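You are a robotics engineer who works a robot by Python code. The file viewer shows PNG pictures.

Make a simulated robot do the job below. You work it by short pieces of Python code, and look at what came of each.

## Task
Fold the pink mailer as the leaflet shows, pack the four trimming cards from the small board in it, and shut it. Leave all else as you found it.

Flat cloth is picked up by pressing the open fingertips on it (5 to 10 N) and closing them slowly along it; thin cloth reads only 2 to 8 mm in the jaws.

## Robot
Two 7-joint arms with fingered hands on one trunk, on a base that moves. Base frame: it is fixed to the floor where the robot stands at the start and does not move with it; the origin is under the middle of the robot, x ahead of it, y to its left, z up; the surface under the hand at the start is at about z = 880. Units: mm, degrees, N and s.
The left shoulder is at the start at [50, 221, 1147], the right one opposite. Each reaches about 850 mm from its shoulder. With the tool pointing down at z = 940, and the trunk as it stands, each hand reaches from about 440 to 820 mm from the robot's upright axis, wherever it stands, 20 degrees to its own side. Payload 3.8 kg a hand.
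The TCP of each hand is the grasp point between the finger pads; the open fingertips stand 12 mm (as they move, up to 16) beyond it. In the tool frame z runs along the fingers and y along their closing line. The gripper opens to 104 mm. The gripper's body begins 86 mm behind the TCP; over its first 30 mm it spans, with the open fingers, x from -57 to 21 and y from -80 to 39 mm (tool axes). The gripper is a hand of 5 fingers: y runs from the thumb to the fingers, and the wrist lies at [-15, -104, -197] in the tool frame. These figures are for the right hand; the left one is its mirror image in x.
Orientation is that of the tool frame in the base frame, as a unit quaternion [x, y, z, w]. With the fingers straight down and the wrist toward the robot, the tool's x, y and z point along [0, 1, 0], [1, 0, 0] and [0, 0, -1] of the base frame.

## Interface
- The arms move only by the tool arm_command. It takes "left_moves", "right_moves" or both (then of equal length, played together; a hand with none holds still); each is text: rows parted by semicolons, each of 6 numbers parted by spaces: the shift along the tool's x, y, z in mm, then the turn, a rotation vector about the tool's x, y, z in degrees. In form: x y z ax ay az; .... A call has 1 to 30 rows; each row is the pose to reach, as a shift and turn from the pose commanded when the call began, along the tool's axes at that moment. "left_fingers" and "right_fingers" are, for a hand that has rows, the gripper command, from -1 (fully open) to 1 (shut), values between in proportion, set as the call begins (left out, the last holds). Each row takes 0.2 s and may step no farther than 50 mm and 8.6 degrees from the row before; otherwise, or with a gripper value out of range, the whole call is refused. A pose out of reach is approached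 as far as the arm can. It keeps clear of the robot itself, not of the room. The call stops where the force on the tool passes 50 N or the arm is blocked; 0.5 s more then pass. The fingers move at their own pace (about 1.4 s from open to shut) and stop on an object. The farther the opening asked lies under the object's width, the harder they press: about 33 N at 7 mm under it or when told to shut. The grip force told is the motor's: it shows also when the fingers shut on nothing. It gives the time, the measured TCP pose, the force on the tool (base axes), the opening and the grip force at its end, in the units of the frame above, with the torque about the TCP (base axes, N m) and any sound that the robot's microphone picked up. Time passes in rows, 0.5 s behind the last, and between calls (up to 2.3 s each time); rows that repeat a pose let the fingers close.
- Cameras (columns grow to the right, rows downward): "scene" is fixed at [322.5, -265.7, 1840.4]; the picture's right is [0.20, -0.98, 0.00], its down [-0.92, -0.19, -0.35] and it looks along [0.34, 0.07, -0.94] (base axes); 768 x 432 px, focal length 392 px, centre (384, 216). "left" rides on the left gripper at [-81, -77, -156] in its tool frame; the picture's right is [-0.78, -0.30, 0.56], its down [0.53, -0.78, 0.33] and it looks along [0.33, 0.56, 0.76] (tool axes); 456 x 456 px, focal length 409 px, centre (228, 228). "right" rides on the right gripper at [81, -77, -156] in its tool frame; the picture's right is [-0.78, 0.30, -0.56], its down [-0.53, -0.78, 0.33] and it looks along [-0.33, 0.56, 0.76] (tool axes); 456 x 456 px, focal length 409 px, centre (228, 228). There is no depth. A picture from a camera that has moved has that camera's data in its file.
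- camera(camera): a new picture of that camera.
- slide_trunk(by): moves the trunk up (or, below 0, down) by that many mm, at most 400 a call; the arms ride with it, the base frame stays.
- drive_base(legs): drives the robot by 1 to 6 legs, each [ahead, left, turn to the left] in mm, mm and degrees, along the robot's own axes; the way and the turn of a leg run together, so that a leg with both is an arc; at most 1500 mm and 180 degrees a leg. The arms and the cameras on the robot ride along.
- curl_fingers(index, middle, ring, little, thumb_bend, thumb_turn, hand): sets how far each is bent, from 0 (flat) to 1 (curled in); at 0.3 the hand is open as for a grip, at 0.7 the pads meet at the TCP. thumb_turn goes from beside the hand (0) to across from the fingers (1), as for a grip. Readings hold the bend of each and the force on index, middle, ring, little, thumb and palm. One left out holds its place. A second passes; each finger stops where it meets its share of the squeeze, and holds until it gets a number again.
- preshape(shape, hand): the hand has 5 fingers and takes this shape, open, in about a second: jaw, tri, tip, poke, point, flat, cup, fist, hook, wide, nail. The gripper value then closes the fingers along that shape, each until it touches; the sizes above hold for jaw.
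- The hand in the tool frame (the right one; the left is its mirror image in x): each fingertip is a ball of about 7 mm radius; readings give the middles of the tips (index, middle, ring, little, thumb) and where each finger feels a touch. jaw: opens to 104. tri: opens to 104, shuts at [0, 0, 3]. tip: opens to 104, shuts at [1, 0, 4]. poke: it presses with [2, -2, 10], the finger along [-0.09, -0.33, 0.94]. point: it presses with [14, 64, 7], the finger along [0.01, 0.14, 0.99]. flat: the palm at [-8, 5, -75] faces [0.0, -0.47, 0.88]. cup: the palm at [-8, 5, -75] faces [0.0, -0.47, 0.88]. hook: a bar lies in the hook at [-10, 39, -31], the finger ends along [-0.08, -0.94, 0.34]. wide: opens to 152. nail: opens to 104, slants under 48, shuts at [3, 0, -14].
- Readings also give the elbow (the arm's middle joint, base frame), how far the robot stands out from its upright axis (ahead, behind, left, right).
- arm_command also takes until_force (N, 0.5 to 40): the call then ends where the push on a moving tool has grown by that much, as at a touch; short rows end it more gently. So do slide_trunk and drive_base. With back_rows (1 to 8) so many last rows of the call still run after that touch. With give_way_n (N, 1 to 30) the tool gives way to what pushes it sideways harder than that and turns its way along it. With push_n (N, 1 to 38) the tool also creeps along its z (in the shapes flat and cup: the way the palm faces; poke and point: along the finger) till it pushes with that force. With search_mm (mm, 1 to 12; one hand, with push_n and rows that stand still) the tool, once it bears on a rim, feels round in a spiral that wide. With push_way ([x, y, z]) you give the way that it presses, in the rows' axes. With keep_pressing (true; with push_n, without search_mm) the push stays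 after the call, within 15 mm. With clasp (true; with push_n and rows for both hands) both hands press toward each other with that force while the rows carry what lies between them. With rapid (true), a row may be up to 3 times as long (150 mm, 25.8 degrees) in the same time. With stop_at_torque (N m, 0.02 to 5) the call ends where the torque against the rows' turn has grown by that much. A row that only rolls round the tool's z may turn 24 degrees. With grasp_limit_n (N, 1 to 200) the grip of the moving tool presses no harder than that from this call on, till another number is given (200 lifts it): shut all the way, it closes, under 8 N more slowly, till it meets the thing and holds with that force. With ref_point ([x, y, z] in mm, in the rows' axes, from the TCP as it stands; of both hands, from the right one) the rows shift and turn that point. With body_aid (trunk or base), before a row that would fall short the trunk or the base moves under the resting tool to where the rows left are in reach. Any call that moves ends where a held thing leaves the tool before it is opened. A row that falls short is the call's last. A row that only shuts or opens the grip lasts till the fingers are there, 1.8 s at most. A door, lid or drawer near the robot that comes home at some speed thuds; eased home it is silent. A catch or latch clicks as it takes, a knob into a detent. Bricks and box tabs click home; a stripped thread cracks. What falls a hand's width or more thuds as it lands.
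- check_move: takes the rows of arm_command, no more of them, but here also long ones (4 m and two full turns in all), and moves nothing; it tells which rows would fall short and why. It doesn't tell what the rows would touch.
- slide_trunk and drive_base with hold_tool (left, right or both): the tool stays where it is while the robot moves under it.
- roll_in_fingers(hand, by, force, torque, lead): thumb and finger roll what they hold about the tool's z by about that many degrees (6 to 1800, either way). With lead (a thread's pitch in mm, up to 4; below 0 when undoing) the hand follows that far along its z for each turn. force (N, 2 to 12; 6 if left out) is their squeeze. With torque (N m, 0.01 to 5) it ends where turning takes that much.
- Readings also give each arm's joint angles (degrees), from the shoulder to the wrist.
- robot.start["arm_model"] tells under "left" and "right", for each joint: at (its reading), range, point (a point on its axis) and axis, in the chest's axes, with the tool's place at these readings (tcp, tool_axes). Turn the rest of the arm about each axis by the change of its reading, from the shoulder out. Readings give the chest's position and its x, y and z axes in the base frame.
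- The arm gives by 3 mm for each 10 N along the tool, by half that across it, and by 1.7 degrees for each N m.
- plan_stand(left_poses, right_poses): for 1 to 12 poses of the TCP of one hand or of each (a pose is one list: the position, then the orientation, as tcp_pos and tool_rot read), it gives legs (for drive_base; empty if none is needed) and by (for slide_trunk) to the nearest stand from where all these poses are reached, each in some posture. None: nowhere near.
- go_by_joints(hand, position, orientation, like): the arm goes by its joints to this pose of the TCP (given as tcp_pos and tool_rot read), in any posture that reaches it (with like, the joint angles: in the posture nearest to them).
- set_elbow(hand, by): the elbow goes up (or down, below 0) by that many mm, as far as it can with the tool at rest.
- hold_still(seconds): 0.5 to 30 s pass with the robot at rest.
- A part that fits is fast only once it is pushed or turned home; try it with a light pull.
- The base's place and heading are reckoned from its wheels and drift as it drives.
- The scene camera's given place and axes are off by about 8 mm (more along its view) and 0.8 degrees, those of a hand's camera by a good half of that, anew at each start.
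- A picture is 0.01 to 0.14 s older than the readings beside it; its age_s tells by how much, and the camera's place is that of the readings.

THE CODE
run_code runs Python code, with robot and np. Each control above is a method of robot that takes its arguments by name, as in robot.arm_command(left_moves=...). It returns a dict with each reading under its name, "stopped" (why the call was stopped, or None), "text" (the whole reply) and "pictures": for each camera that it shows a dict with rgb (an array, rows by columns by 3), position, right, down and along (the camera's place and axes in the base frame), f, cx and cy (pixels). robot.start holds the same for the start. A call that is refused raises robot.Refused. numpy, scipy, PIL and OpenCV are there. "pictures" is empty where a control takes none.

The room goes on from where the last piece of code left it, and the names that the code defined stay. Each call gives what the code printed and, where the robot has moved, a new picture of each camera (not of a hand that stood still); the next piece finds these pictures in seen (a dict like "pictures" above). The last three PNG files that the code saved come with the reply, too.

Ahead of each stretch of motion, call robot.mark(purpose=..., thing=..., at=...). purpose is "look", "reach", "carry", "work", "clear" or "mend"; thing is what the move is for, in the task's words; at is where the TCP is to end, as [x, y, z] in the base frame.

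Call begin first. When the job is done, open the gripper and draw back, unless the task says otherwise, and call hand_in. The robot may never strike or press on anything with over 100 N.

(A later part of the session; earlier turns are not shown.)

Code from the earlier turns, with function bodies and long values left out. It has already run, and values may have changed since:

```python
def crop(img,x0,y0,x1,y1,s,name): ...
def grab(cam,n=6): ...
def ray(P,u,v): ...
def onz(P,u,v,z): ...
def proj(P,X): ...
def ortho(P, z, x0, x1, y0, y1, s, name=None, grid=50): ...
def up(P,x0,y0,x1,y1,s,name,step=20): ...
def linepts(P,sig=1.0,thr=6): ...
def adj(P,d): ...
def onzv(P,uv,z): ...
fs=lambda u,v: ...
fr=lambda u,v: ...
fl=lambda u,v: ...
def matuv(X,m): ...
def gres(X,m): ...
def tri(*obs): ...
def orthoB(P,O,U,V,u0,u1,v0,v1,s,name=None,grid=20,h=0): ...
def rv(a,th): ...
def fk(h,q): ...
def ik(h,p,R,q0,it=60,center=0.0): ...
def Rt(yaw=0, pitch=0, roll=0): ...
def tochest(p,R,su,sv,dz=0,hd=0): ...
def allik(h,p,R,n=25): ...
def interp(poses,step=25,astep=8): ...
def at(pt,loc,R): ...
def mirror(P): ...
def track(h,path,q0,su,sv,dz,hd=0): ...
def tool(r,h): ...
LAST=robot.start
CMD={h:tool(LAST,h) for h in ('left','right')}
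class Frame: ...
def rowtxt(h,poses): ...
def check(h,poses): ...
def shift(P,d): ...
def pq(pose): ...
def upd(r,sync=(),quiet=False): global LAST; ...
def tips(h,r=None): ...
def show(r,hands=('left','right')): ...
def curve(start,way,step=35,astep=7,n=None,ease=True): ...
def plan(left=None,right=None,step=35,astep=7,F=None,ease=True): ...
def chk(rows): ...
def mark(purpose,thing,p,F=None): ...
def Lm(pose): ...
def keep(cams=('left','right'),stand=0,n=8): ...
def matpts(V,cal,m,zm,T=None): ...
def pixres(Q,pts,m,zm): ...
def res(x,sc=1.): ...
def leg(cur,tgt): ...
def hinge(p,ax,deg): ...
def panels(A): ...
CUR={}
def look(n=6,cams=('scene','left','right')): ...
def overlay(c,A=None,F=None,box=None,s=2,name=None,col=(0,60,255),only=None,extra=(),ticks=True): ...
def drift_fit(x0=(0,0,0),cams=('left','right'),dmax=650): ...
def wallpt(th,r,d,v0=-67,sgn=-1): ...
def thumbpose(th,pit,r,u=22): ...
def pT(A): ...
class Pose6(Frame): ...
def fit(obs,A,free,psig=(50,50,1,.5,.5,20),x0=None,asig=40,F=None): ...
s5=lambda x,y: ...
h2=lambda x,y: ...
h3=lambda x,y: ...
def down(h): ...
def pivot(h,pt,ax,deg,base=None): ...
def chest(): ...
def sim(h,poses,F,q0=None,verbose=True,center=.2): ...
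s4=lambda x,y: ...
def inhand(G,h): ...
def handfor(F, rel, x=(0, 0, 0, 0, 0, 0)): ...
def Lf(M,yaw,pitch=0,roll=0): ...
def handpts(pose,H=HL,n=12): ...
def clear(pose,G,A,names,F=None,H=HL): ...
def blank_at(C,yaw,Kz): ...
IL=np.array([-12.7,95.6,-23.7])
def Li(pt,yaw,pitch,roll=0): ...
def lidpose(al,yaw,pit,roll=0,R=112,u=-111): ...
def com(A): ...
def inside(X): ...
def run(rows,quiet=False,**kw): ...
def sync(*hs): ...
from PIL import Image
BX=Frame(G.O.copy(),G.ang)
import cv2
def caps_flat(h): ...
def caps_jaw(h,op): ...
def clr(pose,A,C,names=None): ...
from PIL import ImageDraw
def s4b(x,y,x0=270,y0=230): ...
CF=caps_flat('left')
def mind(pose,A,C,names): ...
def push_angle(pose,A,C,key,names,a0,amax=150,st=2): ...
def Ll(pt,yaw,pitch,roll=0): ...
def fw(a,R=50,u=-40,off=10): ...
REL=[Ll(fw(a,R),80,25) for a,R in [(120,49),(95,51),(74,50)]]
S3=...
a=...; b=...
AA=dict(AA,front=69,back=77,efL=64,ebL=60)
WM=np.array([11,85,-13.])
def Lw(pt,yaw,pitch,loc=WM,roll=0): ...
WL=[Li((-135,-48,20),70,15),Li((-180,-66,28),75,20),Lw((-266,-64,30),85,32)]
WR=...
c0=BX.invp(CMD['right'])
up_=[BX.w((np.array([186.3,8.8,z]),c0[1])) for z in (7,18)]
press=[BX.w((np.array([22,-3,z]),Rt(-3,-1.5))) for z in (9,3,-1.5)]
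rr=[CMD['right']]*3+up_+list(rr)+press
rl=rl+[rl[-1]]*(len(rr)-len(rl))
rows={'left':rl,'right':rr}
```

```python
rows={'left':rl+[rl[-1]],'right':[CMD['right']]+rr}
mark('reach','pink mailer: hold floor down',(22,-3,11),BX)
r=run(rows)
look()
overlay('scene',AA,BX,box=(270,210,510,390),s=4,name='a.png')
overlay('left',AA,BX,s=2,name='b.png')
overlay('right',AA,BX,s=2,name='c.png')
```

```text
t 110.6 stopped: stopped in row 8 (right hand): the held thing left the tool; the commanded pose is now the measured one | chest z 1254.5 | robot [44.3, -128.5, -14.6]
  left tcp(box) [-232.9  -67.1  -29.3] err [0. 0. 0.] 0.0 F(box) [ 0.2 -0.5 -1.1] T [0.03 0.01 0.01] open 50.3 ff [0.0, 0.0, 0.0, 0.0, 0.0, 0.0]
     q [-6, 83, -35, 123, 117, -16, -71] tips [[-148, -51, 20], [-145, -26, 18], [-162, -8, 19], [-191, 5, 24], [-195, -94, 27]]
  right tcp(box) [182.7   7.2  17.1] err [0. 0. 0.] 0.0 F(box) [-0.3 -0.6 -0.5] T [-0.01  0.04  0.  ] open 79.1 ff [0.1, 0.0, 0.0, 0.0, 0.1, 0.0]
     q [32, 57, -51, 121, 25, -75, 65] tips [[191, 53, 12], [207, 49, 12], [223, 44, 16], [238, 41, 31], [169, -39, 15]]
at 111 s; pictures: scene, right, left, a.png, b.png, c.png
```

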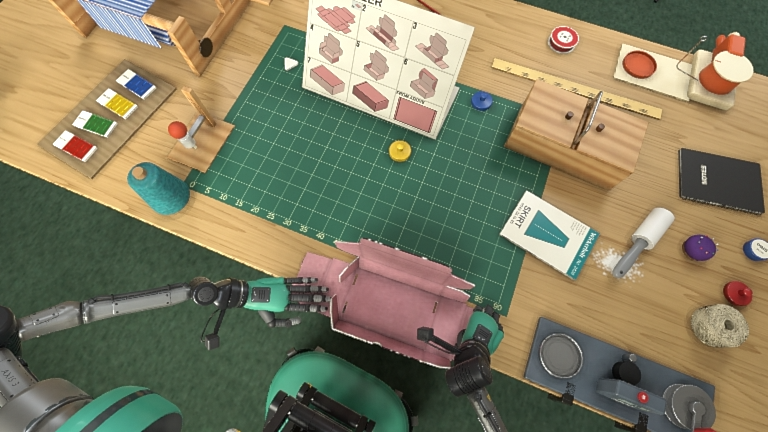

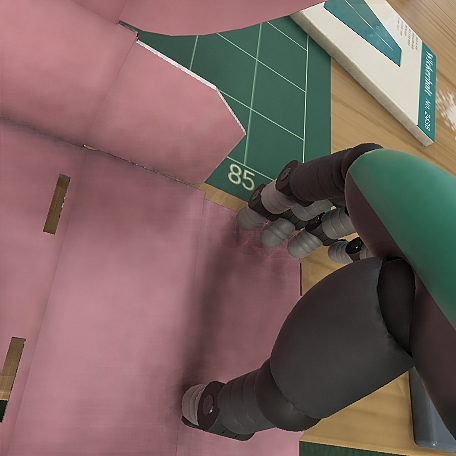

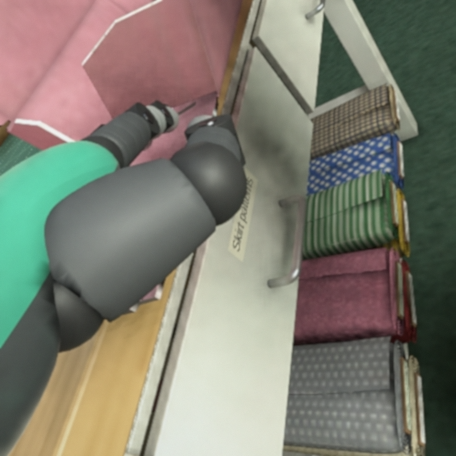

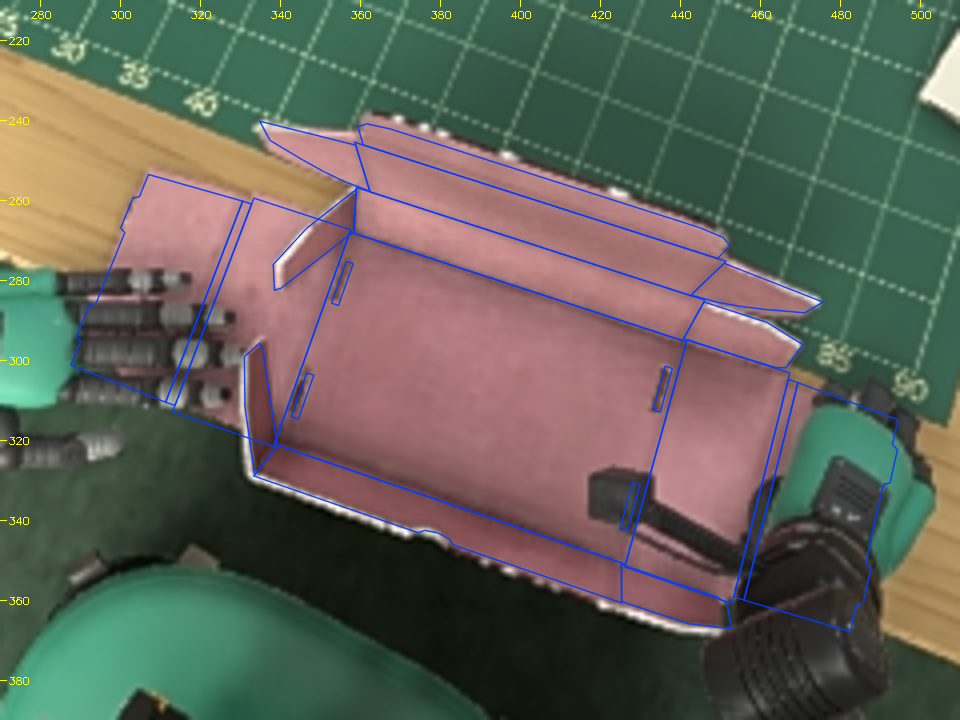

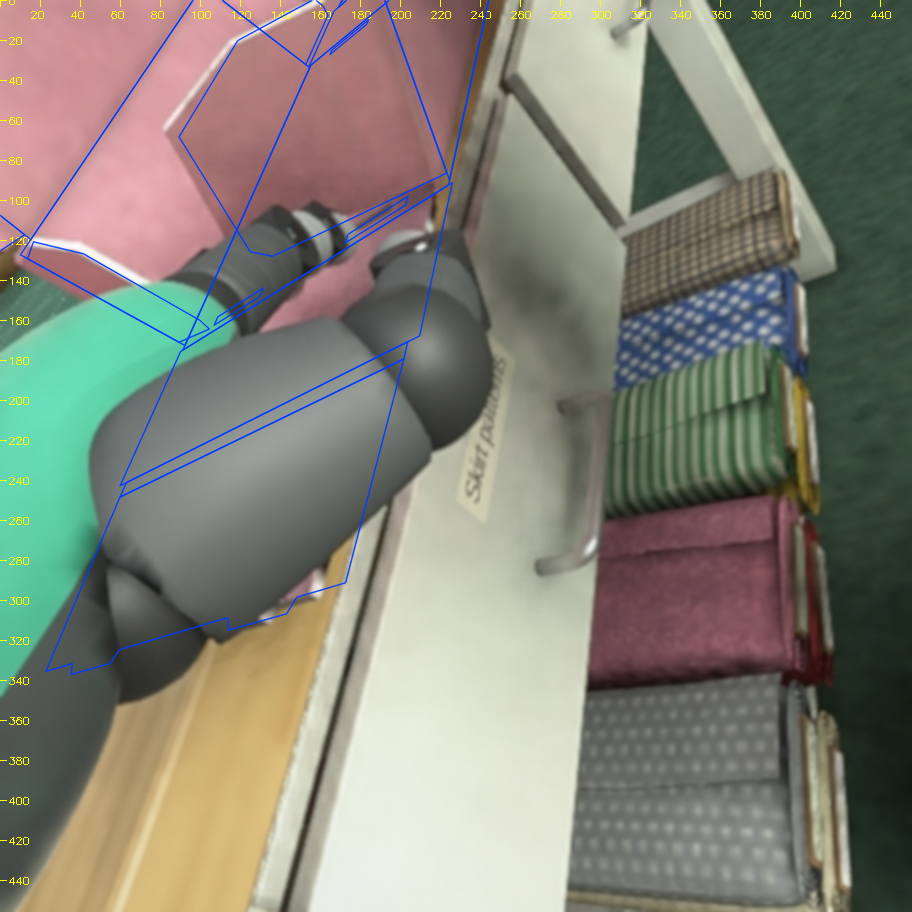

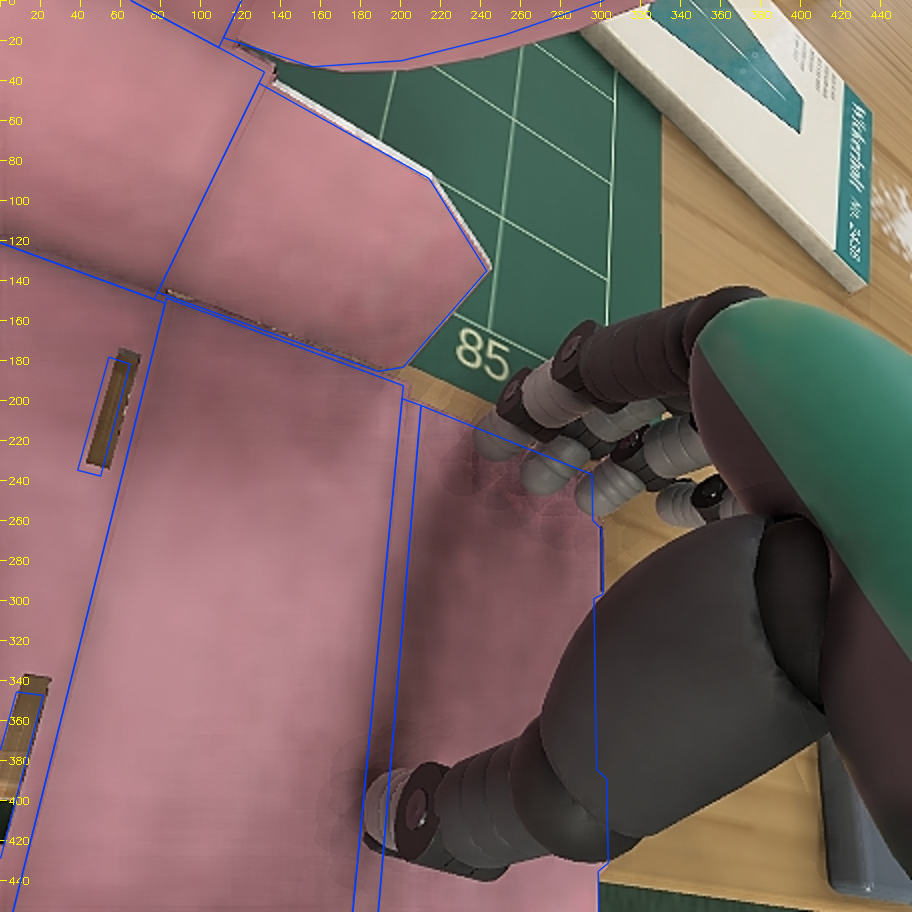

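```python
rr=plan(right=WR[1:],step=32,F=BX)['right']+press
rl=curve(CMD['left'],[BX.w(w) for w in WL[1:]],n=len(rr))
rows={'left':list(rl),'right':rr}
print(len(rl),len(rr))
if chk(rows):
    r=run(rows,right_fingers=-0.3)
```

```text
10 10
10 rows: every row is in reach
t 114.1 stopped: None | chest z 1253.8 | robot [44.3, -128.6, -14.6]
   right_touch [[10.8, 44.9, 12.0], [-9.4, 40.3, 10.9], None, None, [2.9, -46.4, 10.9]]
  left tcp(box) [-331.7  -81.5  -24.7] err [-1.7 -0.9  1.4] 0.6 F(box) [ 0.3 -0.3 -0.7] T [ 0.   -0.03 -0.04] open 50.3 ff [0.0, 0.1, 0.0, 0.0, 0.0, 0.0]
     q [-38, 74, 1, 100, 153, -58, -121] tips [[-263, -89, 48], [-254, -65, 48], [-266, -43, 47], [-291, -24, 46], [-319, -119, 37]]
  right tcp(box) [20.8 -0.3 12.7] err [-1.2  2.7 14.2] 1.7 F(box) [ 3.2 -1.5 26.3] T [-0.07 -0.11 -0.04] open 67.3 ff [0.8, 13.1, 0.0, 0.0, 12.7, 0.0]
     q [36, 36, -62, 120, 14, -83, 62] tips [[16, 41, 9], [34, 39, 10], [50, 39, 13], [66, 40, 26], [19, -41, 10]]
at 114 s; pictures: scene, right, left
```

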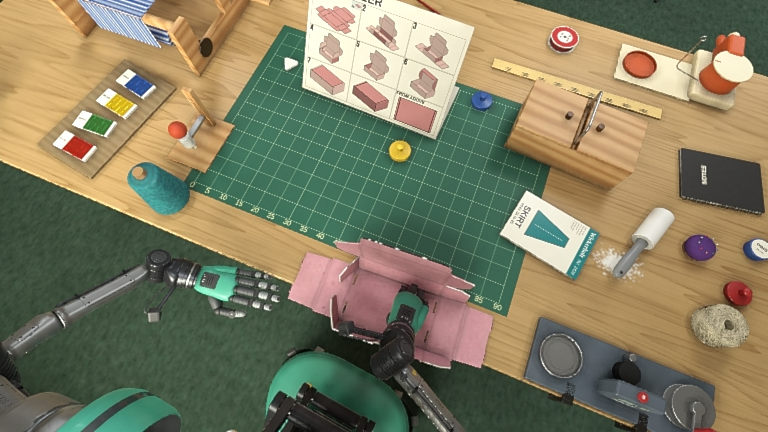

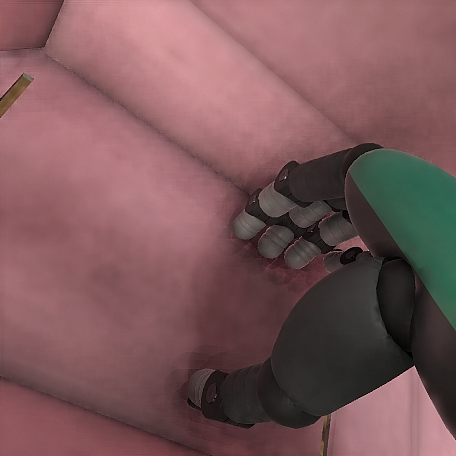

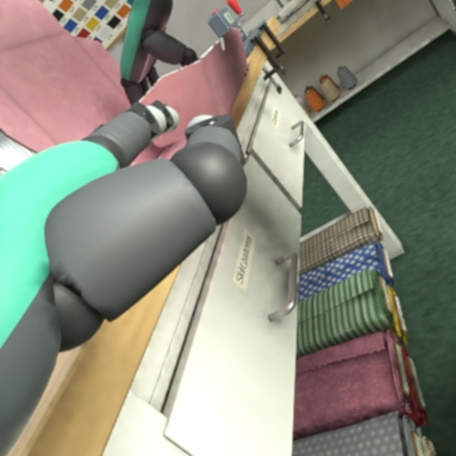

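```python
print([j['range'] for j in robot.start['arm_model']['left']['joints']] if 'joints' in robot.start['arm_model']['left'] else robot.start['arm_model']['left'])
mark('reach','pink mailer: left side wall',BX.invp(CMD['left'])[0],BX)
r=robot.preshape(shape='wide',hand='left'); upd(r)
print(r['left_fingertips'],r['left_bend'],r['left_opening'])
look()
overlay('scene',AA,BX,box=(200,210,500,390),s=3,name='a.png')
overlay('left',AA,BX,s=2,name='b.png')
```

```text
{'at': [86.39, 15.65, -63.09, 116.2, 48.72, -115.17, 79.37], 'range': [[-66.0, 170.0], [-23.0, 147.0], [-147.0, 147.0], [2.0, 144.0], [-164.0, 164.0], [-115.0, 115.0], [-172.0, 172.0]], 'point': [[39.8, 152.2, 0.2], [39.8, 221.2, 0.2], [123.9, 244.8, -5.1], [328.3, 274.6, -4.5], [338.1, 177.2, 43.5], [297.2, -21.2, 136.8], [336.2, -21.2, 98.0]], 'axis': [[0.0, -1.0, 0.0001], [0.0627, 0.0001, 0.998], [-0.961, -0.2697, 0.0604], [0.0659, -0.4359, -0.8976], [0.1834, 0.8895, -0.4185], [-0.6936, -0.1846, -0.6963], [-0.7085, 0.0001, 0.7058]], 'slides': [False, False, False, False, False, False, False], 'tcp': [428.4, -36.2, -43.7], 'tool_axes': [[0.0, 1.0, -0.0001], [0.99, 0.0001, 0.1411], [0.1411, -0.0001, -0.99]]}
t 115.0 stopped: None | chest z 1253.8 | robot [44.3, -128.6, -14.6]
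   right_touch [[8.7, 45.7, 12.6], [-8.8, 39.2, 12.0], None, None, [4.2, -46.6, 11.5]]
  left tcp(box) [-331.6  -81.5  -24.8] err [-1.6 -0.9  1.3] 0.7 F(box) [ 0.2 -0.1 -0.1] T [ 0.01  0.01 -0.03] open 126.9 ff [0.0, 0.1, 0.0, 0.0, 0.1, 0.0]
     q [-38, 74, 1, 100, 153, -58, -121] tips [[-269, -84, 31], [-266, -66, 32], [-271, -48, 38], [-290, -31, 49], [-402, -92, -59]]
  right tcp(box) [22.1 -0.4 13.4] err [ 0.1  2.6 14.9] 1.6 F(box) [ 2.3 -1.3 27.5] T [ 0.15 -0.14 -0.07] open 68.9 ff [0.8, 15.9, 0.1, 0.1, 10.6, 0.0]
     q [36, 35, -62, 120, 14, -83, 62] tips [[19, 42, 9], [35, 38, 9], [51, 39, 14], [68, 40, 27], [20, -43, 10]]
[[-7.1, 82.2, -14.3], [11.0, 86.6, -12.8], [28.9, 86.4, -19.2], [47.7, 77.8, -37.1], [-5.1, -78.2, -8.8]] [0.13, 0.14, 0.1, 0.0, 0.02, 0.92] 126.9
at 115 s; pictures: scene, right, left, a.png, b.png
```

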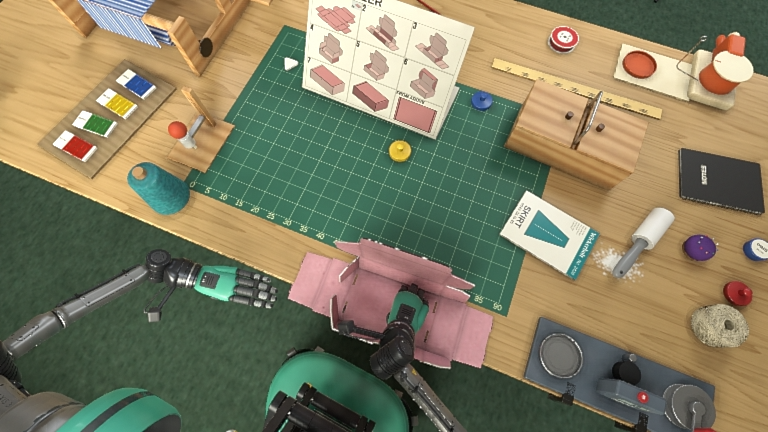

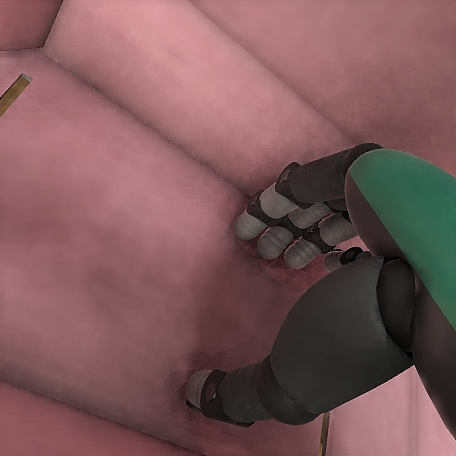

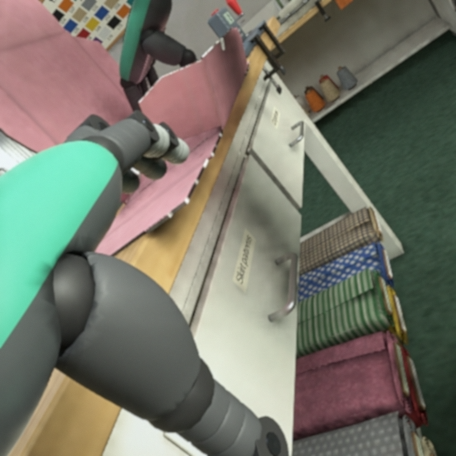

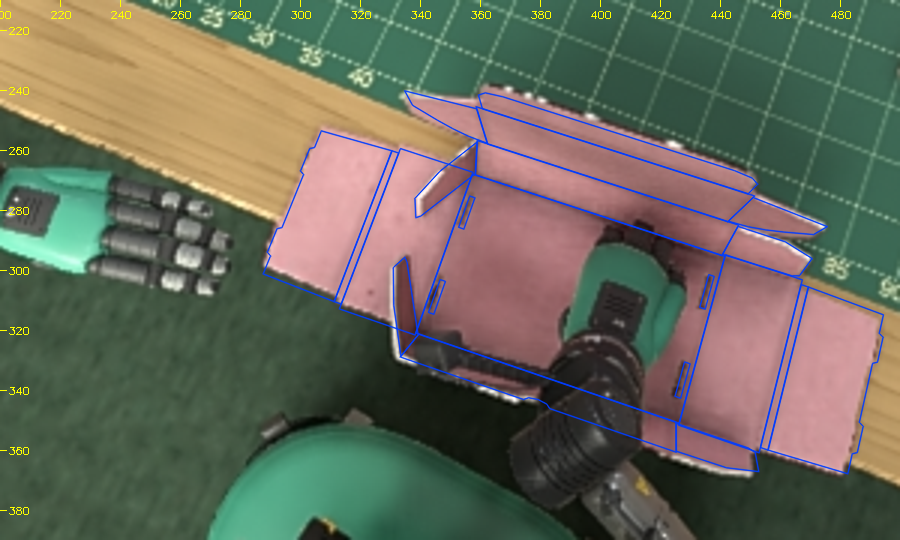

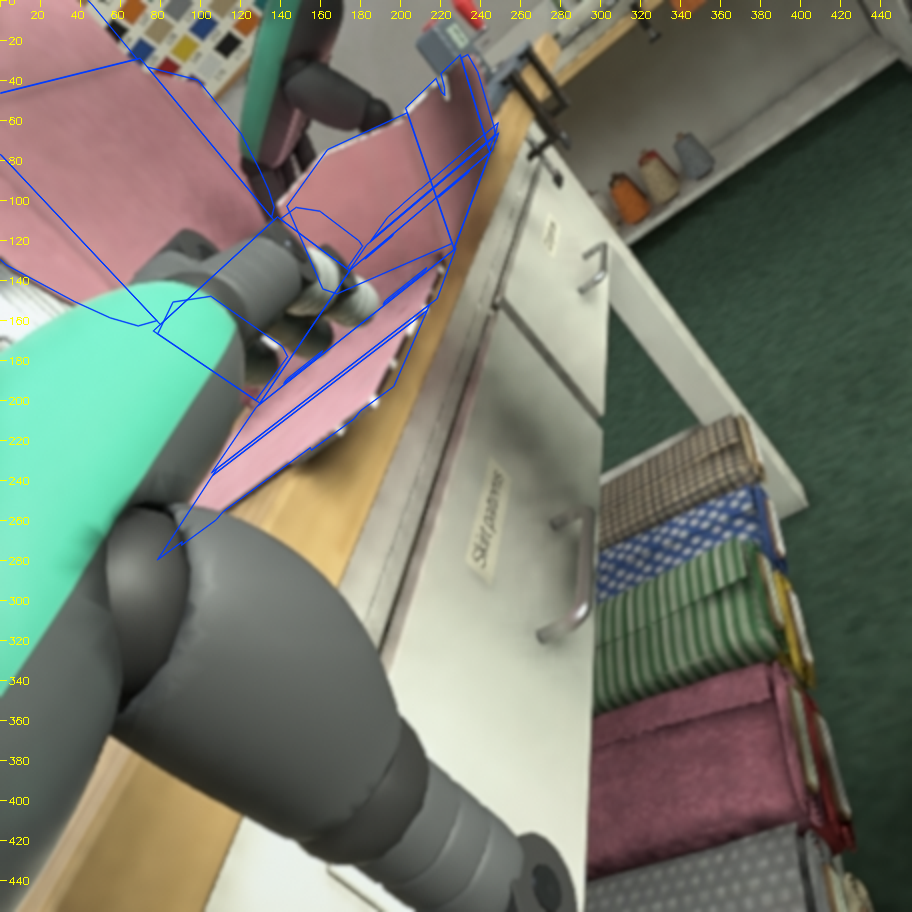

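```python
ed=[]
for u in range(-420,-100,40):
    v=-float(np.ravel(inside(BX.p((u,0,-3))))[0])/0.997; ed.append((u,v,-3))
print(np.round(ed))
Pl=CUR['left']; im=Image.fromarray(np.clip(Pl['rgb'],0,255).astype(np.uint8)).resize((912,912),Image.LANCZOS); d=ImageDraw.Draw(im)
for e in ed:
    for dv,c in [(0,'blue'),(10,'red')]:
        p=np.ravel(proj(Pl,BX.p(np.array(e)+[0,dv,0])))*2; d.ellipse((p[0]-2,p[1]-2,p[0]+2,p[1]+2),fill=c)
for t in tips('left'):
    p=np.ravel(proj(Pl,t))*2; d.ellipse((p[0]-3,p[1]-3,p[0]+3,p[1]+3),fill='yellow')
im.save('a.png')
WM=np.array([11,86.6,-12.8])
def caps_wide():
    C={}
    for k,t,xb in [('i',(-7.1,82.2,-14.3),-8),('m',(11,86.6,-12.8),10),('r',(28.9,86.4,-19.2),28),('l',(47.7,77.8,-37.1),45)]:
        b=np.array([xb,27 if k!='l' else 17,-68 if k!='l' else -72.]); t=np.array(t); dd=t-b; nn=np.array([0,dd[2],-dd[1]]); nn/=np.linalg.norm(nn); s=0 if k=='l' else 1
        C[k]=(np.array([t,b+dd*.76+nn*5*s,b+dd*.48+nn*7*s,b]),[7,8,9,10])
    C['t']=(np.array([(-5,-80,-10),(-4,-66,-30),(-4,-48,-50),(-5,-25,-85.)]),[7,9,13,18]); C['p']=(np.array([(-5,5,-92),(40,5,-92.)]),[18,18])
    return C
CW=caps_wide()
def sw(phi,v,R=112,off=10):
    c,s=np.cos(np.radians(phi)),np.sin(np.radians(phi)); return (-108-R*c-off*s,v,R*s-off*c)
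W=[Lw((-266,-65,0),85,32),Lw((-256,-65,-26),85,32),Lw((-222,-65,-31),85,32),Lw((-216,-63,-10),85,32),Lw(sw(15,-55,110,16),86,32),Lw(sw(30,-38,110,11),87,32),Lw(sw(50,-20,111),88,28),Lw(sw(70,-10,112),89,22),Lw(sw(89,-8,112),90,15)]
rows=plan(left=W,step=16,F=BX); a=0
for p in rows['left']:
    p=BX.invp(p); t=p[0]+p[1]@WM
    if t[0]>-250: a=push_angle(p,AA,{k:CW[k] for k in 'imrl'},'sideL',['innL','sideL'],a,st=1)
    pts=np.concatenate([p[0]+c[0]@p[1].T for c in CW.values()]); rad=np.concatenate([c[1] for c in CW.values()])
    ins=np.array([float(np.ravel(inside(BX.p(x)))[0]) for x in pts]); dist=np.hypot(np.maximum(0,-ins),np.maximum(0,pts[:,2]+3))-rad
    print(t.round(),a,'table',dist.min().round(),clr(p,dict(AA,sideL=a),CW))
sim('left',W,BX,q0=LAST['left_joint angles'] if 'left_joint angles' in LAST else None)
```

```text
[[-420.   -4.   -3.]
 [-380.   -7.   -3.]
 [-340.  -10.   -3.]
 [-300.  -14.   -3.]
 [-260.  -17.   -3.]
 [-220.  -20.   -3.]
 [-180.  -23.   -3.]
 [-140.  -26.   -3.]]
[-265.  -64.   23.] 0 table 37.0 {'i': '34 innL@0.0', 'm': '27 innL@0.0', 'r': '32 innL@0.0', 'l': '52 innL@0.0', 't': '142 innL@2.9', 'p': '124 innL@0.8'}
[-265.  -65.    8.] 0 table 24.0 {'i': '28 innL@0.0', 'm': '19 innL@0.0', 'r': '22 innL@0.0', 'l': '44 innL@0.0', 't': '141 innL@3.0', 'p': '120 innL@0.8'}
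[-264.  -65.   -7.] 0 table 13.0 {'i': '27 innL@0.0', 'm': '17 innL@0.0', 'r': '18 innL@0.0', 'l': '37 innL@0.0', 't': '140 innL@3.0', 'p': '116 innL@0.8'}
[-258.  -65.  -21.] 0 table 8.0 {'i': '29 innL@0.0', 'm': '19 innL@0.0', 'r': '17 innL@0.0', 'l': '31 innL@0.0', 't': '135 innL@3.0', 'p': '110 innL@0.8'}
[-245.  -65.  -28.] 0 table 7.0 {'i': '27 innL@0.2', 'm': '18 innL@0.4', 'r': '14 innL@0.1', 'l': '20 innL@0.0', 't': '123 innL@3.0', 'p': '97 innL@0.8'}
[-230.  -65.  -30.] 0 table 6.0 {'i': '24 innL@1.0', 'm': '12 innL@1.0', 'r': '9 innL@0.9', 'l': '8 innL@0.0', 't': '109 innL@3.0', 'p': '82 innL@0.9'}
[-217.  -64.  -26.] 0 table 4.0 {'i': '19 innL@1.2', 'm': '5 innL@1.4', 'r': '2 innL@1.2', 'l': '-0 innL@0.1', 't': '96 innL@3.0', 'p': '69 innL@0.9'}
[-215.  -63.  -11.] 7 table 6.0 {'i': '18 innL@1.4', 'm': '5 innL@1.5', 'r': '2 innL@1.4', 'l': '1 innL@0.0', 't': '94 innL@3.0', 'p': '67 innL@0.8'}
[-216.  -59.    3.] 13 table 16.0 {'i': '15 innL@1.1', 'm': '5 innL@1.4', 'r': '3 innL@1.2', 'l': '1 innL@0.0', 't': '96 innL@3.0', 'p': '70 innL@0.8'}
[-217.  -53.   17.] 18 table 23.0 {'i': '9 innL@1.0', 'm': '4 innL@1.1', 'r': '1 innL@1.0', 'l': '0 innL@0.0', 't': '99 innL@3.0', 'p': '73 innL@0.6'}
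[-214.  -47.   30.] 24 table 32.0 {'i': '7 innL@1.0', 'm': '4 innL@1.0', 'r': '2 innL@1.0', 'l': '1 innL@0.0', 't': '99 innL@3.0', 'p': '74 innL@0.4'}
[-209.  -40.   42.] 30 table 39.0 {'i': '6 innL@1.0', 'm': '4 innL@0.0', 'r': '1 innL@0.0', 'l': '2 innL@0.0', 't': '99 innL@3.0', 'p': '75 innL@0.2'}
[-204.  -33.   55.] 36 table 35.0 {'i': '5 innL@0.0', 'm': '2 innL@0.0', 'r': '0 innL@0.0', 'l': '3 innL@0.0', 't': '100 innL@3.0', 'p': '77 innL@0.1'}
[-197.  -27.   66.] 43 table 29.0 {'i': '6 innL@0.0', 'm': '3 innL@0.0', 'r': '1 innL@0.0', 'l': '6 innL@0.0', 't': '103 innL@3.0', 'p': '79 innL@0.0'}
[-188.  -22.   76.] 49 table 25.0 {'i': '4 innL@0.0', 'm': '1 innL@0.0', 'r': '0 innL@0.0', 'l': '6 innL@0.0', 't': '104 innL@3.0', 'p': '80 innL@0.0'}
[-179.  -17.   86.] 56 table 21.0 {'i': '5 innL@0.0', 'm': '1 innL@0.0', 'r': '1 innL@0.0', 'l': '8 innL@0.0', 't': '107 innL@3.0', 'p': '83 innL@0.0'}
[-168.  -13.   94.] 63 table 25.0 {'i': '5 innL@0.0', 'm': '1 innL@0.0', 'r': '1 innL@0.0', 'l': '9 innL@0.0', 't': '109 innL@3.0', 'p': '85 innL@0.0'}
[-155.  -10.  102.] 70 table 35.0 {'i': '4 innL@0.0', 'm': '-0 innL@0.0', 'r': '1 innL@0.0', 'l': '10 innL@0.0', 't': '111 innL@3.0', 'p': '87 innL@0.0'}
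[-141.   -9.  107.] 78 table 46.0 {'i': '5 innL@0.0', 'm': '0 innL@0.0', 'r': '1 innL@0.0', 'l': '13 innL@0.0', 't': '113 innL@3.0', 'p': '90 innL@0.0'}
[-126.   -8.  111.] 86 table 58.0 {'i': '5 innL@0.0', 'm': '0 innL@0.0', 'r': '2 innL@0.0', 'l': '14 innL@0.0', 't': '116 innL@3.0', 'p': '76 wingL@1.0'}
[-118.   -8.  112.] 90 table 63.0 {'i': '5 innL@0.0', 'm': '0 innL@0.0', 'r': '2 innL@0.0', 'l': '15 innL@0.0', 't': '117 innL@3.0', 'p': '68 wingL@1.0'}
  e0 m34 [-29, 54, 4, 94, 130, -68, -109] reach 465 elbow [-551. -373.  210.]
  e0 m41 [-24, 44, 6, 91, 119, -74, -107] reach 479 elbow [-518. -382.  170.]
  e0 m42 [-22, 38, 6, 93, 112, -73, -104] reach 469 elbow [-496. -388.  150.]
  e0 m40 [-23, 36, 9, 98, 109, -75, -99] reach 452 elbow [-491. -394.  147.]
  e0 m38 [-22, 36, 11, 100, 109, -77, -96] reach 445 elbow [-492. -389.  147.]
  e0 m37 [-18, 38, 11, 103, 108, -78, -90] reach 434 elbow [-495. -372.  147.]
  e0 m36 [-13, 42, 8, 108, 106, -76, -80] reach 413 elbow [-506. -348.  156.]
  e0 m30 [-6, 48, 2, 114, 102, -73, -68] reach 390 elbow [-519. -316.  172.]
  e0 m26 [4, 52, -9, 118, 95, -71, -56] reach 371 elbow [-525. -278.  188.]
at 115 s; pictures: a.png
```

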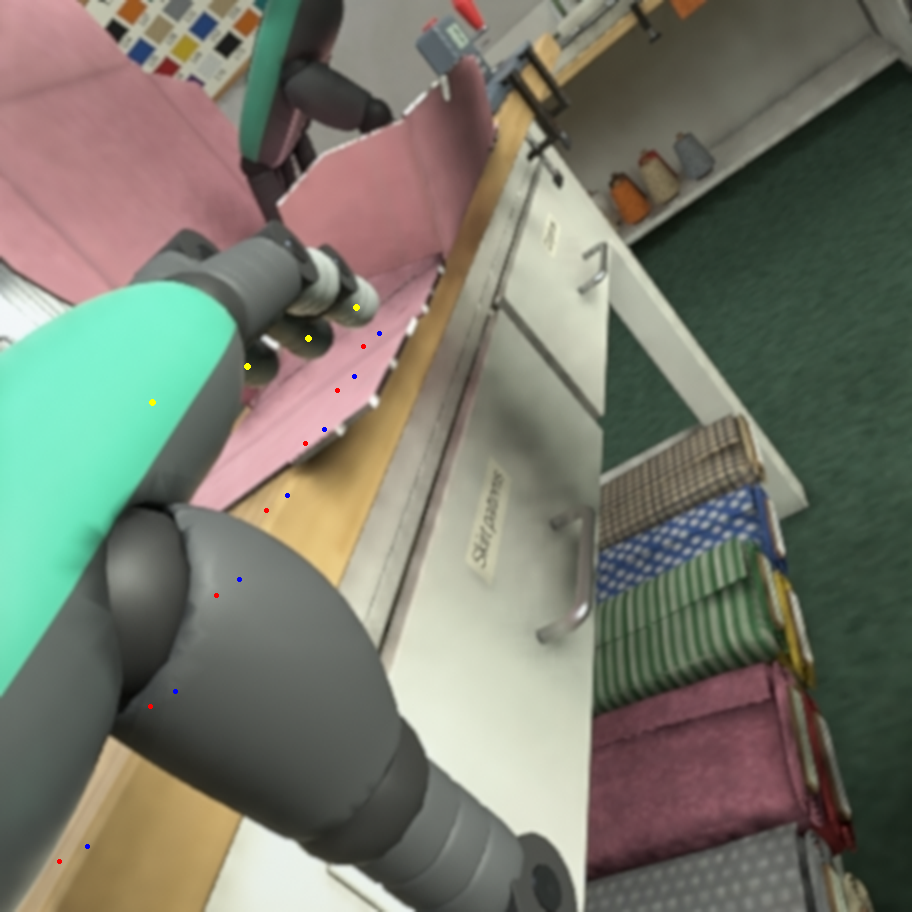

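```python
W=[Lw((-266,-65,0),85,32),Lw((-255,-65,-28),85,32),Lw((-222,-65,-33),85,32),Lw((-215,-63,-10),85,32),Lw(sw(15,-55,110,16),86,32),Lw(sw(30,-38,110,11),87,32),Lw(sw(50,-20,111),88,28),Lw(sw(70,-10,112),89,22),Lw(sw(88,-8,112),90,15)]
rows=plan(left=W,step=15,F=BX)
if chk(rows):
    mark('work','pink mailer: left side wall',W[-1][0],BX)
    r=run(rows)
    look()
    Aa=dict(AA,sideL=85,efL=86,ebL=86,topL=4)
    overlay('scene',Aa,BX,box=(270,210,510,390),s=4,name='a.png')
    overlay('left',Aa,BX,s=2,name='b.png')
```

```text
22 rows: every row is in reach
t 120.7 stopped: None | chest z 1254.3 | robot [44.3, -128.6, -14.6]
   left_touch [[-9.1, 88.8, -10.3], None, None, None, None]
   right_touch [[9.5, 43.3, 11.5], [-9.1, 38.0, 9.9], None, None, [4.7, -41.4, 10.4]]
  left tcp(box) [-202.3  -20.6   78.7] err [-1.6 -1.6  1.7] 0.3 F(box) [-0.5 -0.2 -0.4] T [-0.02 -0.04  0.05] open 151.6 ff [1.0, 0.0, 0.0, 0.1, 0.0, 0.0]
     q [14, 70, -27, 118, 110, -54, -61] tips [[-126, -26, 114], [-124, -9, 113], [-126, 7, 117], [-138, 26, 136], [-286, -21, 71]]
  right tcp(box) [21.8  1.8 12.5] err [-0.2  4.8 14. ] 1.6 F(box) [ 2.2  0.9 25.6] T [ 0.19 -0.03 -0.13] open 61.9 ff [7.6, 7.2, 0.0, 0.1, 11.0, 0.0]
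     q [36, 35, -62, 119, 14, -83, 62] tips [[19, 42, 9], [35, 40, 9], [51, 41, 13], [67, 42, 26], [19, -35, 10]]
at 121 s; pictures: scene, right, left, a.png, b.png
```

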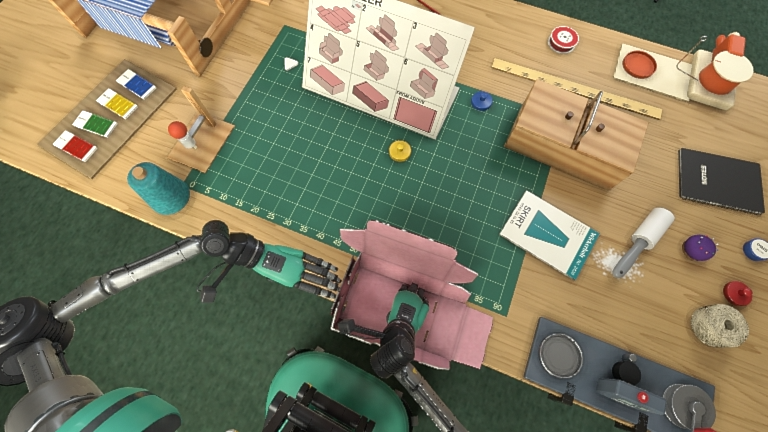

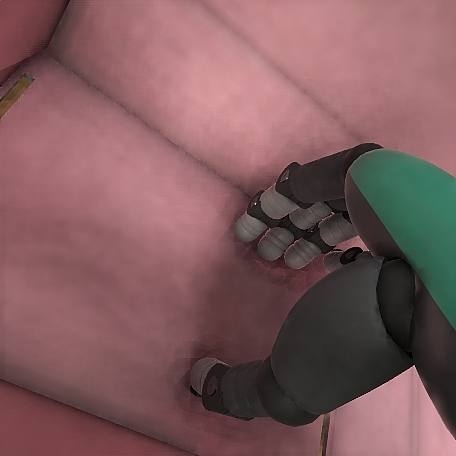

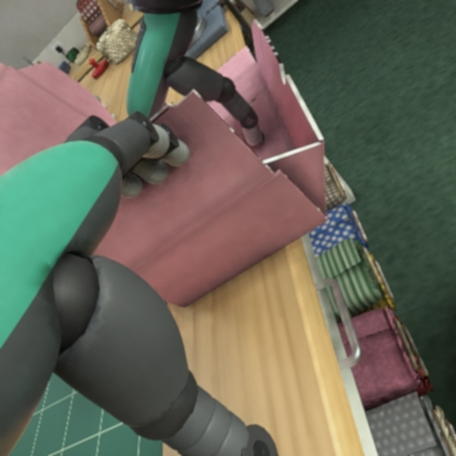

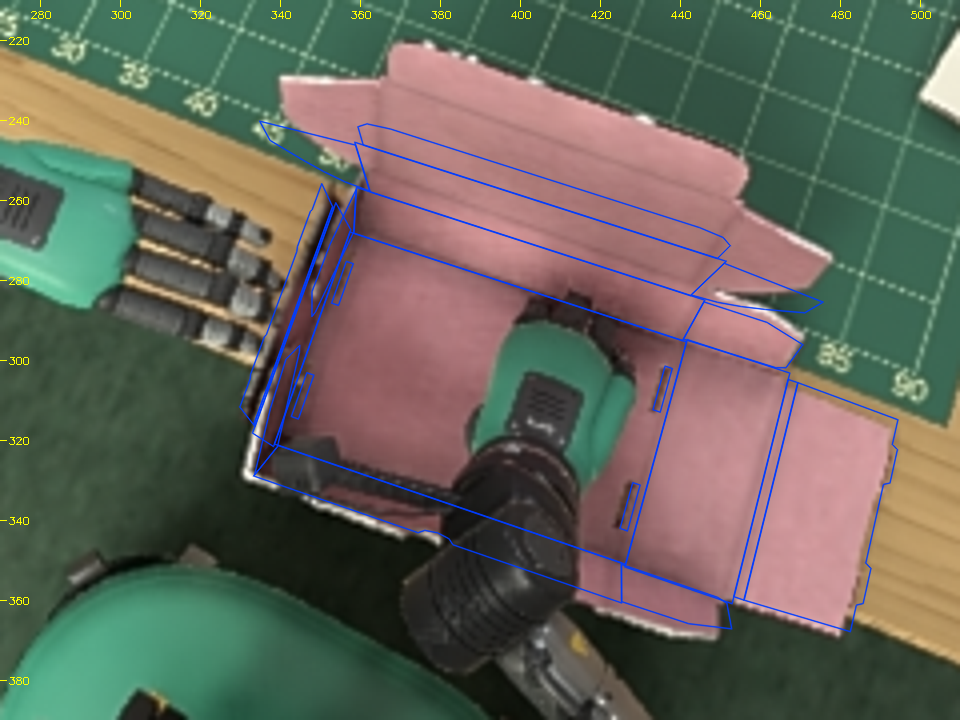

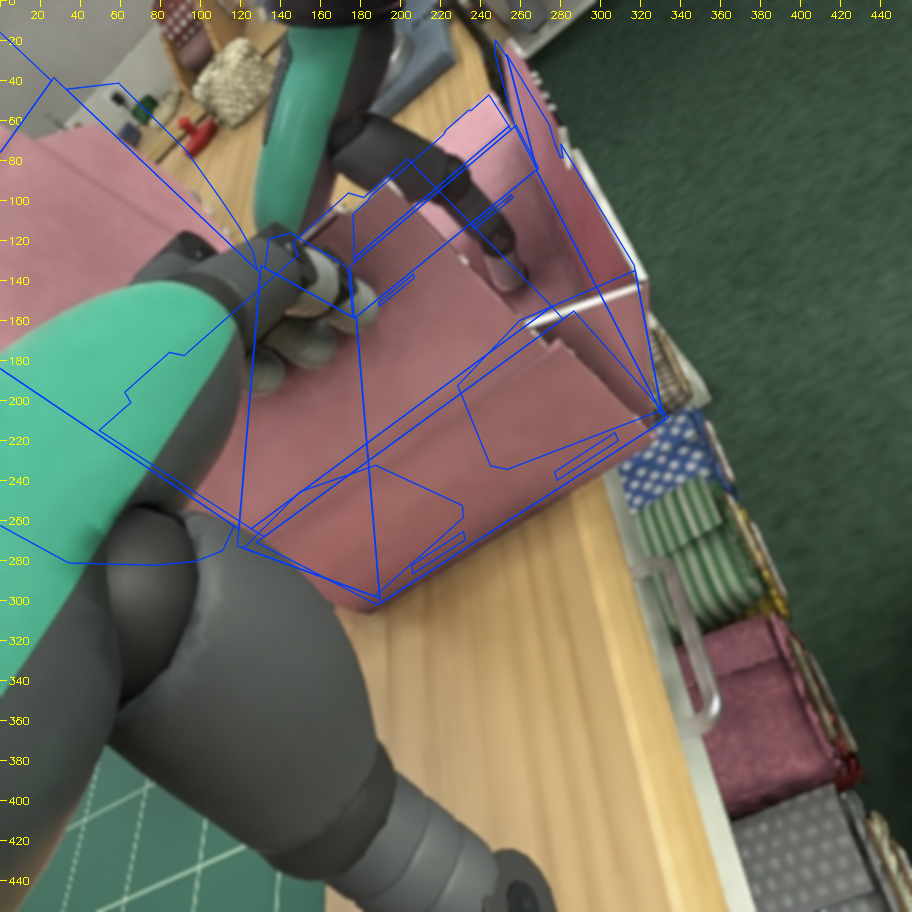

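```python
def sb(x,y): return (270+x/4,210+y/4)
up(CUR['scene'],325,240,385,340,10,'c.png',step=10)
obs=[('left',h2(560,340),'sideL',(-172,-68.5)),('left',h2(652,428),'sideL',(-108,-68.5)),('left',h2(390,180),'innL',(-240,-62)),('left',h2(365,607),'sideL',(-108,68.5)),
('left',h2(647,282),'front',(-105.5,-128)),('left',h2(575,150),'front',(-10,-130)),
('scene',sb(280,77),'wingL',(-151.5,236)),('scene',sb(830,257),'wingR',(151.5,236)),('scene',sb(803,340),'ebR',(168,112)),('scene',sb(892,422),'innR',(240,62)),('scene',sb(841,634),'innR',(240,-62)),('scene',sb(717,638),'efR',(168,-112)),('scene',sb(245,476),'front',(-105.5,-130)),('scene',sb(716,294),'back',(105.5,128)),
('right',(27,77),'floor',(-101.7,47)),('right',(48,49),'floor',(-105.5,67))]
G,A=fit(obs,dict(AA,sideL=82,back=65,front=66,topL=4,efL=84,ebL=84),['front','back','lid','sideL','topL'],psig=(5,5,1,0.3,0.3,2),F=BX)
overlay('scene',A,G,box=(270,210,510,390),s=4,name='a.png')
overlay('left',A,G,s=2,name='b.png')
```

```text
pose [-1.8  4.6  1.5  0.5  0.1 -1.6] {'front': '60.7±0.6', 'back': '72.7±1.0', 'lid': '11.5±1.8', 'sideL': '80.5±1.1', 'topL': '12.8±2.6'} res [-0.2  0.3 -0.1  2.8 -0.9  0.  -2.2  1.7 -0.   0.2  0.6 -0.8  0.2 -2.4  2.8  5.9  1.3  0.2  3.5  0.6  1.6 -0.4  2.1  0.   0.7 -0.1 -5.2 -0.6 -3.
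  2.6 -7.7  0. ]
at 121 s; pictures: c.png, a.png, b.png
```

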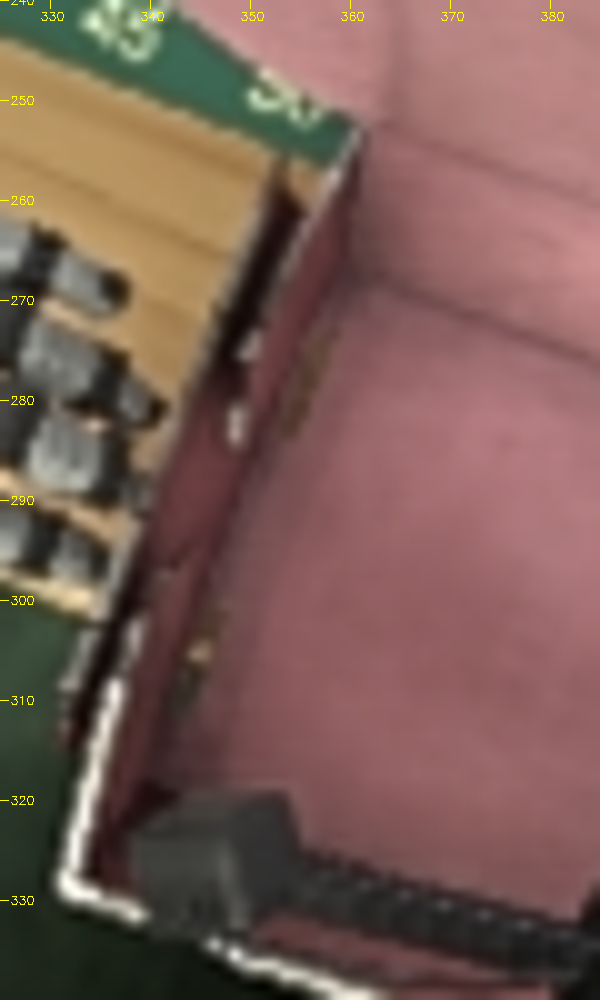

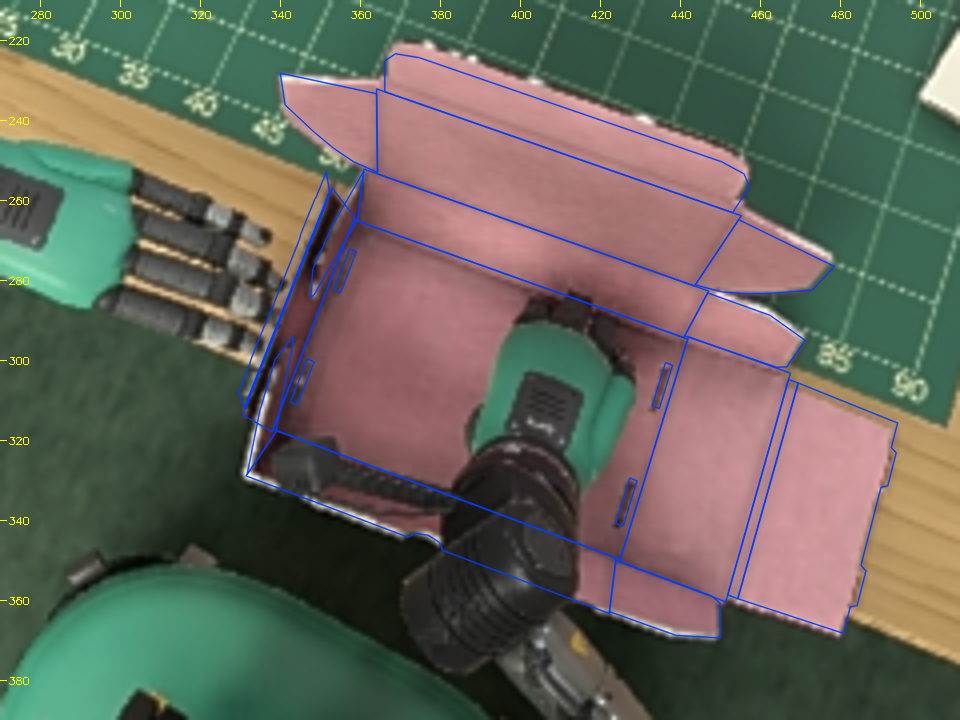

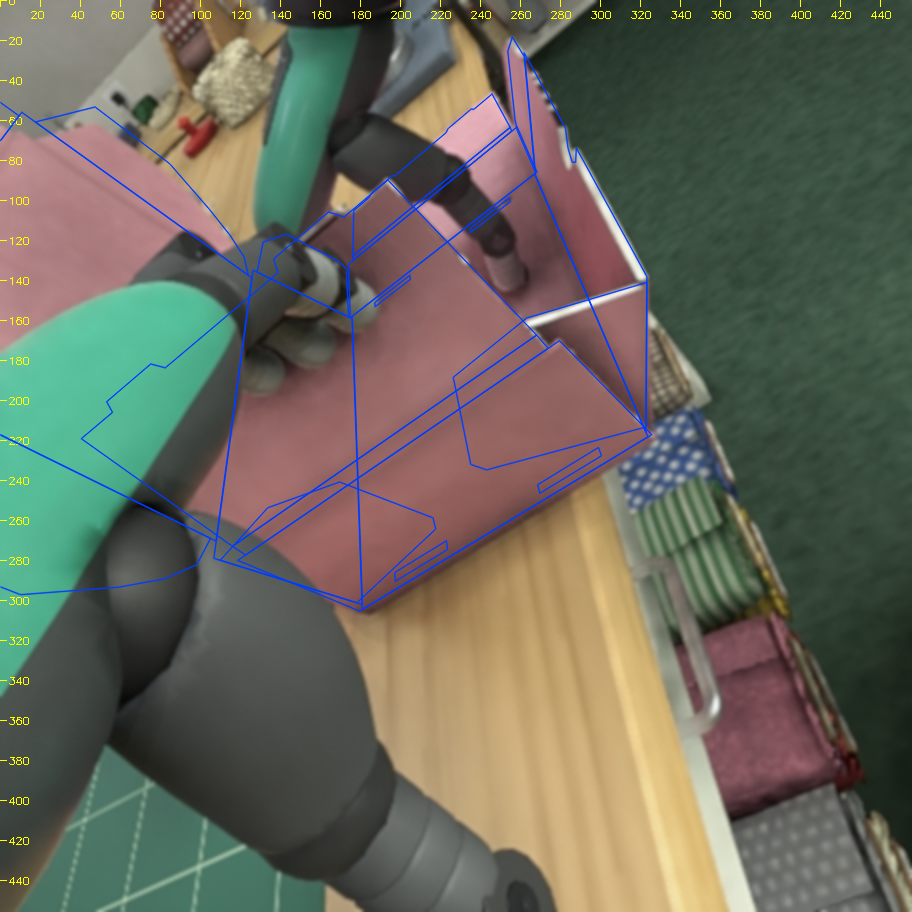

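```python
pR,RR=tool(LAST,'right')
def rect(cam,O,U,V,u0,u1,v0,v1,s,name,grid=20):
    P=CUR[cam]; us=np.arange(u0,u1,1/s); vs=np.arange(v0,v1,1/s); UU,VV=np.meshgrid(us,vs)
    X=O+UU[...,None]*U+VV[...,None]*V; d=X-np.array(P['position'])
    z=d@np.array(P['along']); mx=P['cx']+P['f']*(d@np.array(P['right']))/z-.5; my=P['cy']+P['f']*(d@np.array(P['down']))/z-.5
    img=cv2.remap(np.clip(P['rgb'],0,255).astype(np.uint8),mx.astype(np.float32),my.astype(np.float32),cv2.INTER_CUBIC)
    img=(255*(img/255.)**.7).astype(np.uint8); im=Image.fromarray(img); dr=ImageDraw.Draw(im)
    for u in range(int(np.ceil(u0/grid))*grid,int(u1),grid):
        dr.text(((u-u0)*s+2,2),str(u),fill='yellow')
        for v in range(int(np.ceil(v0/grid))*grid,int(v1),grid):
            x,y=(u-u0)*s,(v-v0)*s; dr.line((x-3,y,x+3,y),fill='yellow'); dr.line((x,y-3,x,y+3),fill='yellow')
    for v in range(int(np.ceil(v0/grid))*grid,int(v1),grid): dr.text((2,(v-v0)*s+2),str(v),fill='yellow')
    im.save(name)
rect('left',pR+RR[:,0]*0,RR[:,1],RR[:,2],-90,80,-140,25,5,'a.png')
rect('right',pR+RR[:,0]*0,RR[:,1],RR[:,2],-90,80,-140,25,5,'b.png')
print(LAST['right_fingertips'],LAST['right_bend'], RR.T@(np.array(CUR['left']['position'])-pR))
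```

```text
[[5.3, 40.3, 3.9], [-11.2, 38.9, 3.6], [-26.8, 40.8, -0.3], [-43.1, 43.1, -13.2], [0.4, -37.3, 2.9]] [0.44, 0.46, 0.44, 0.44, 0.48, 1.0] [ 332.48 -122.77 -190.71]
at 121 s; pictures: a.png, b.png
```

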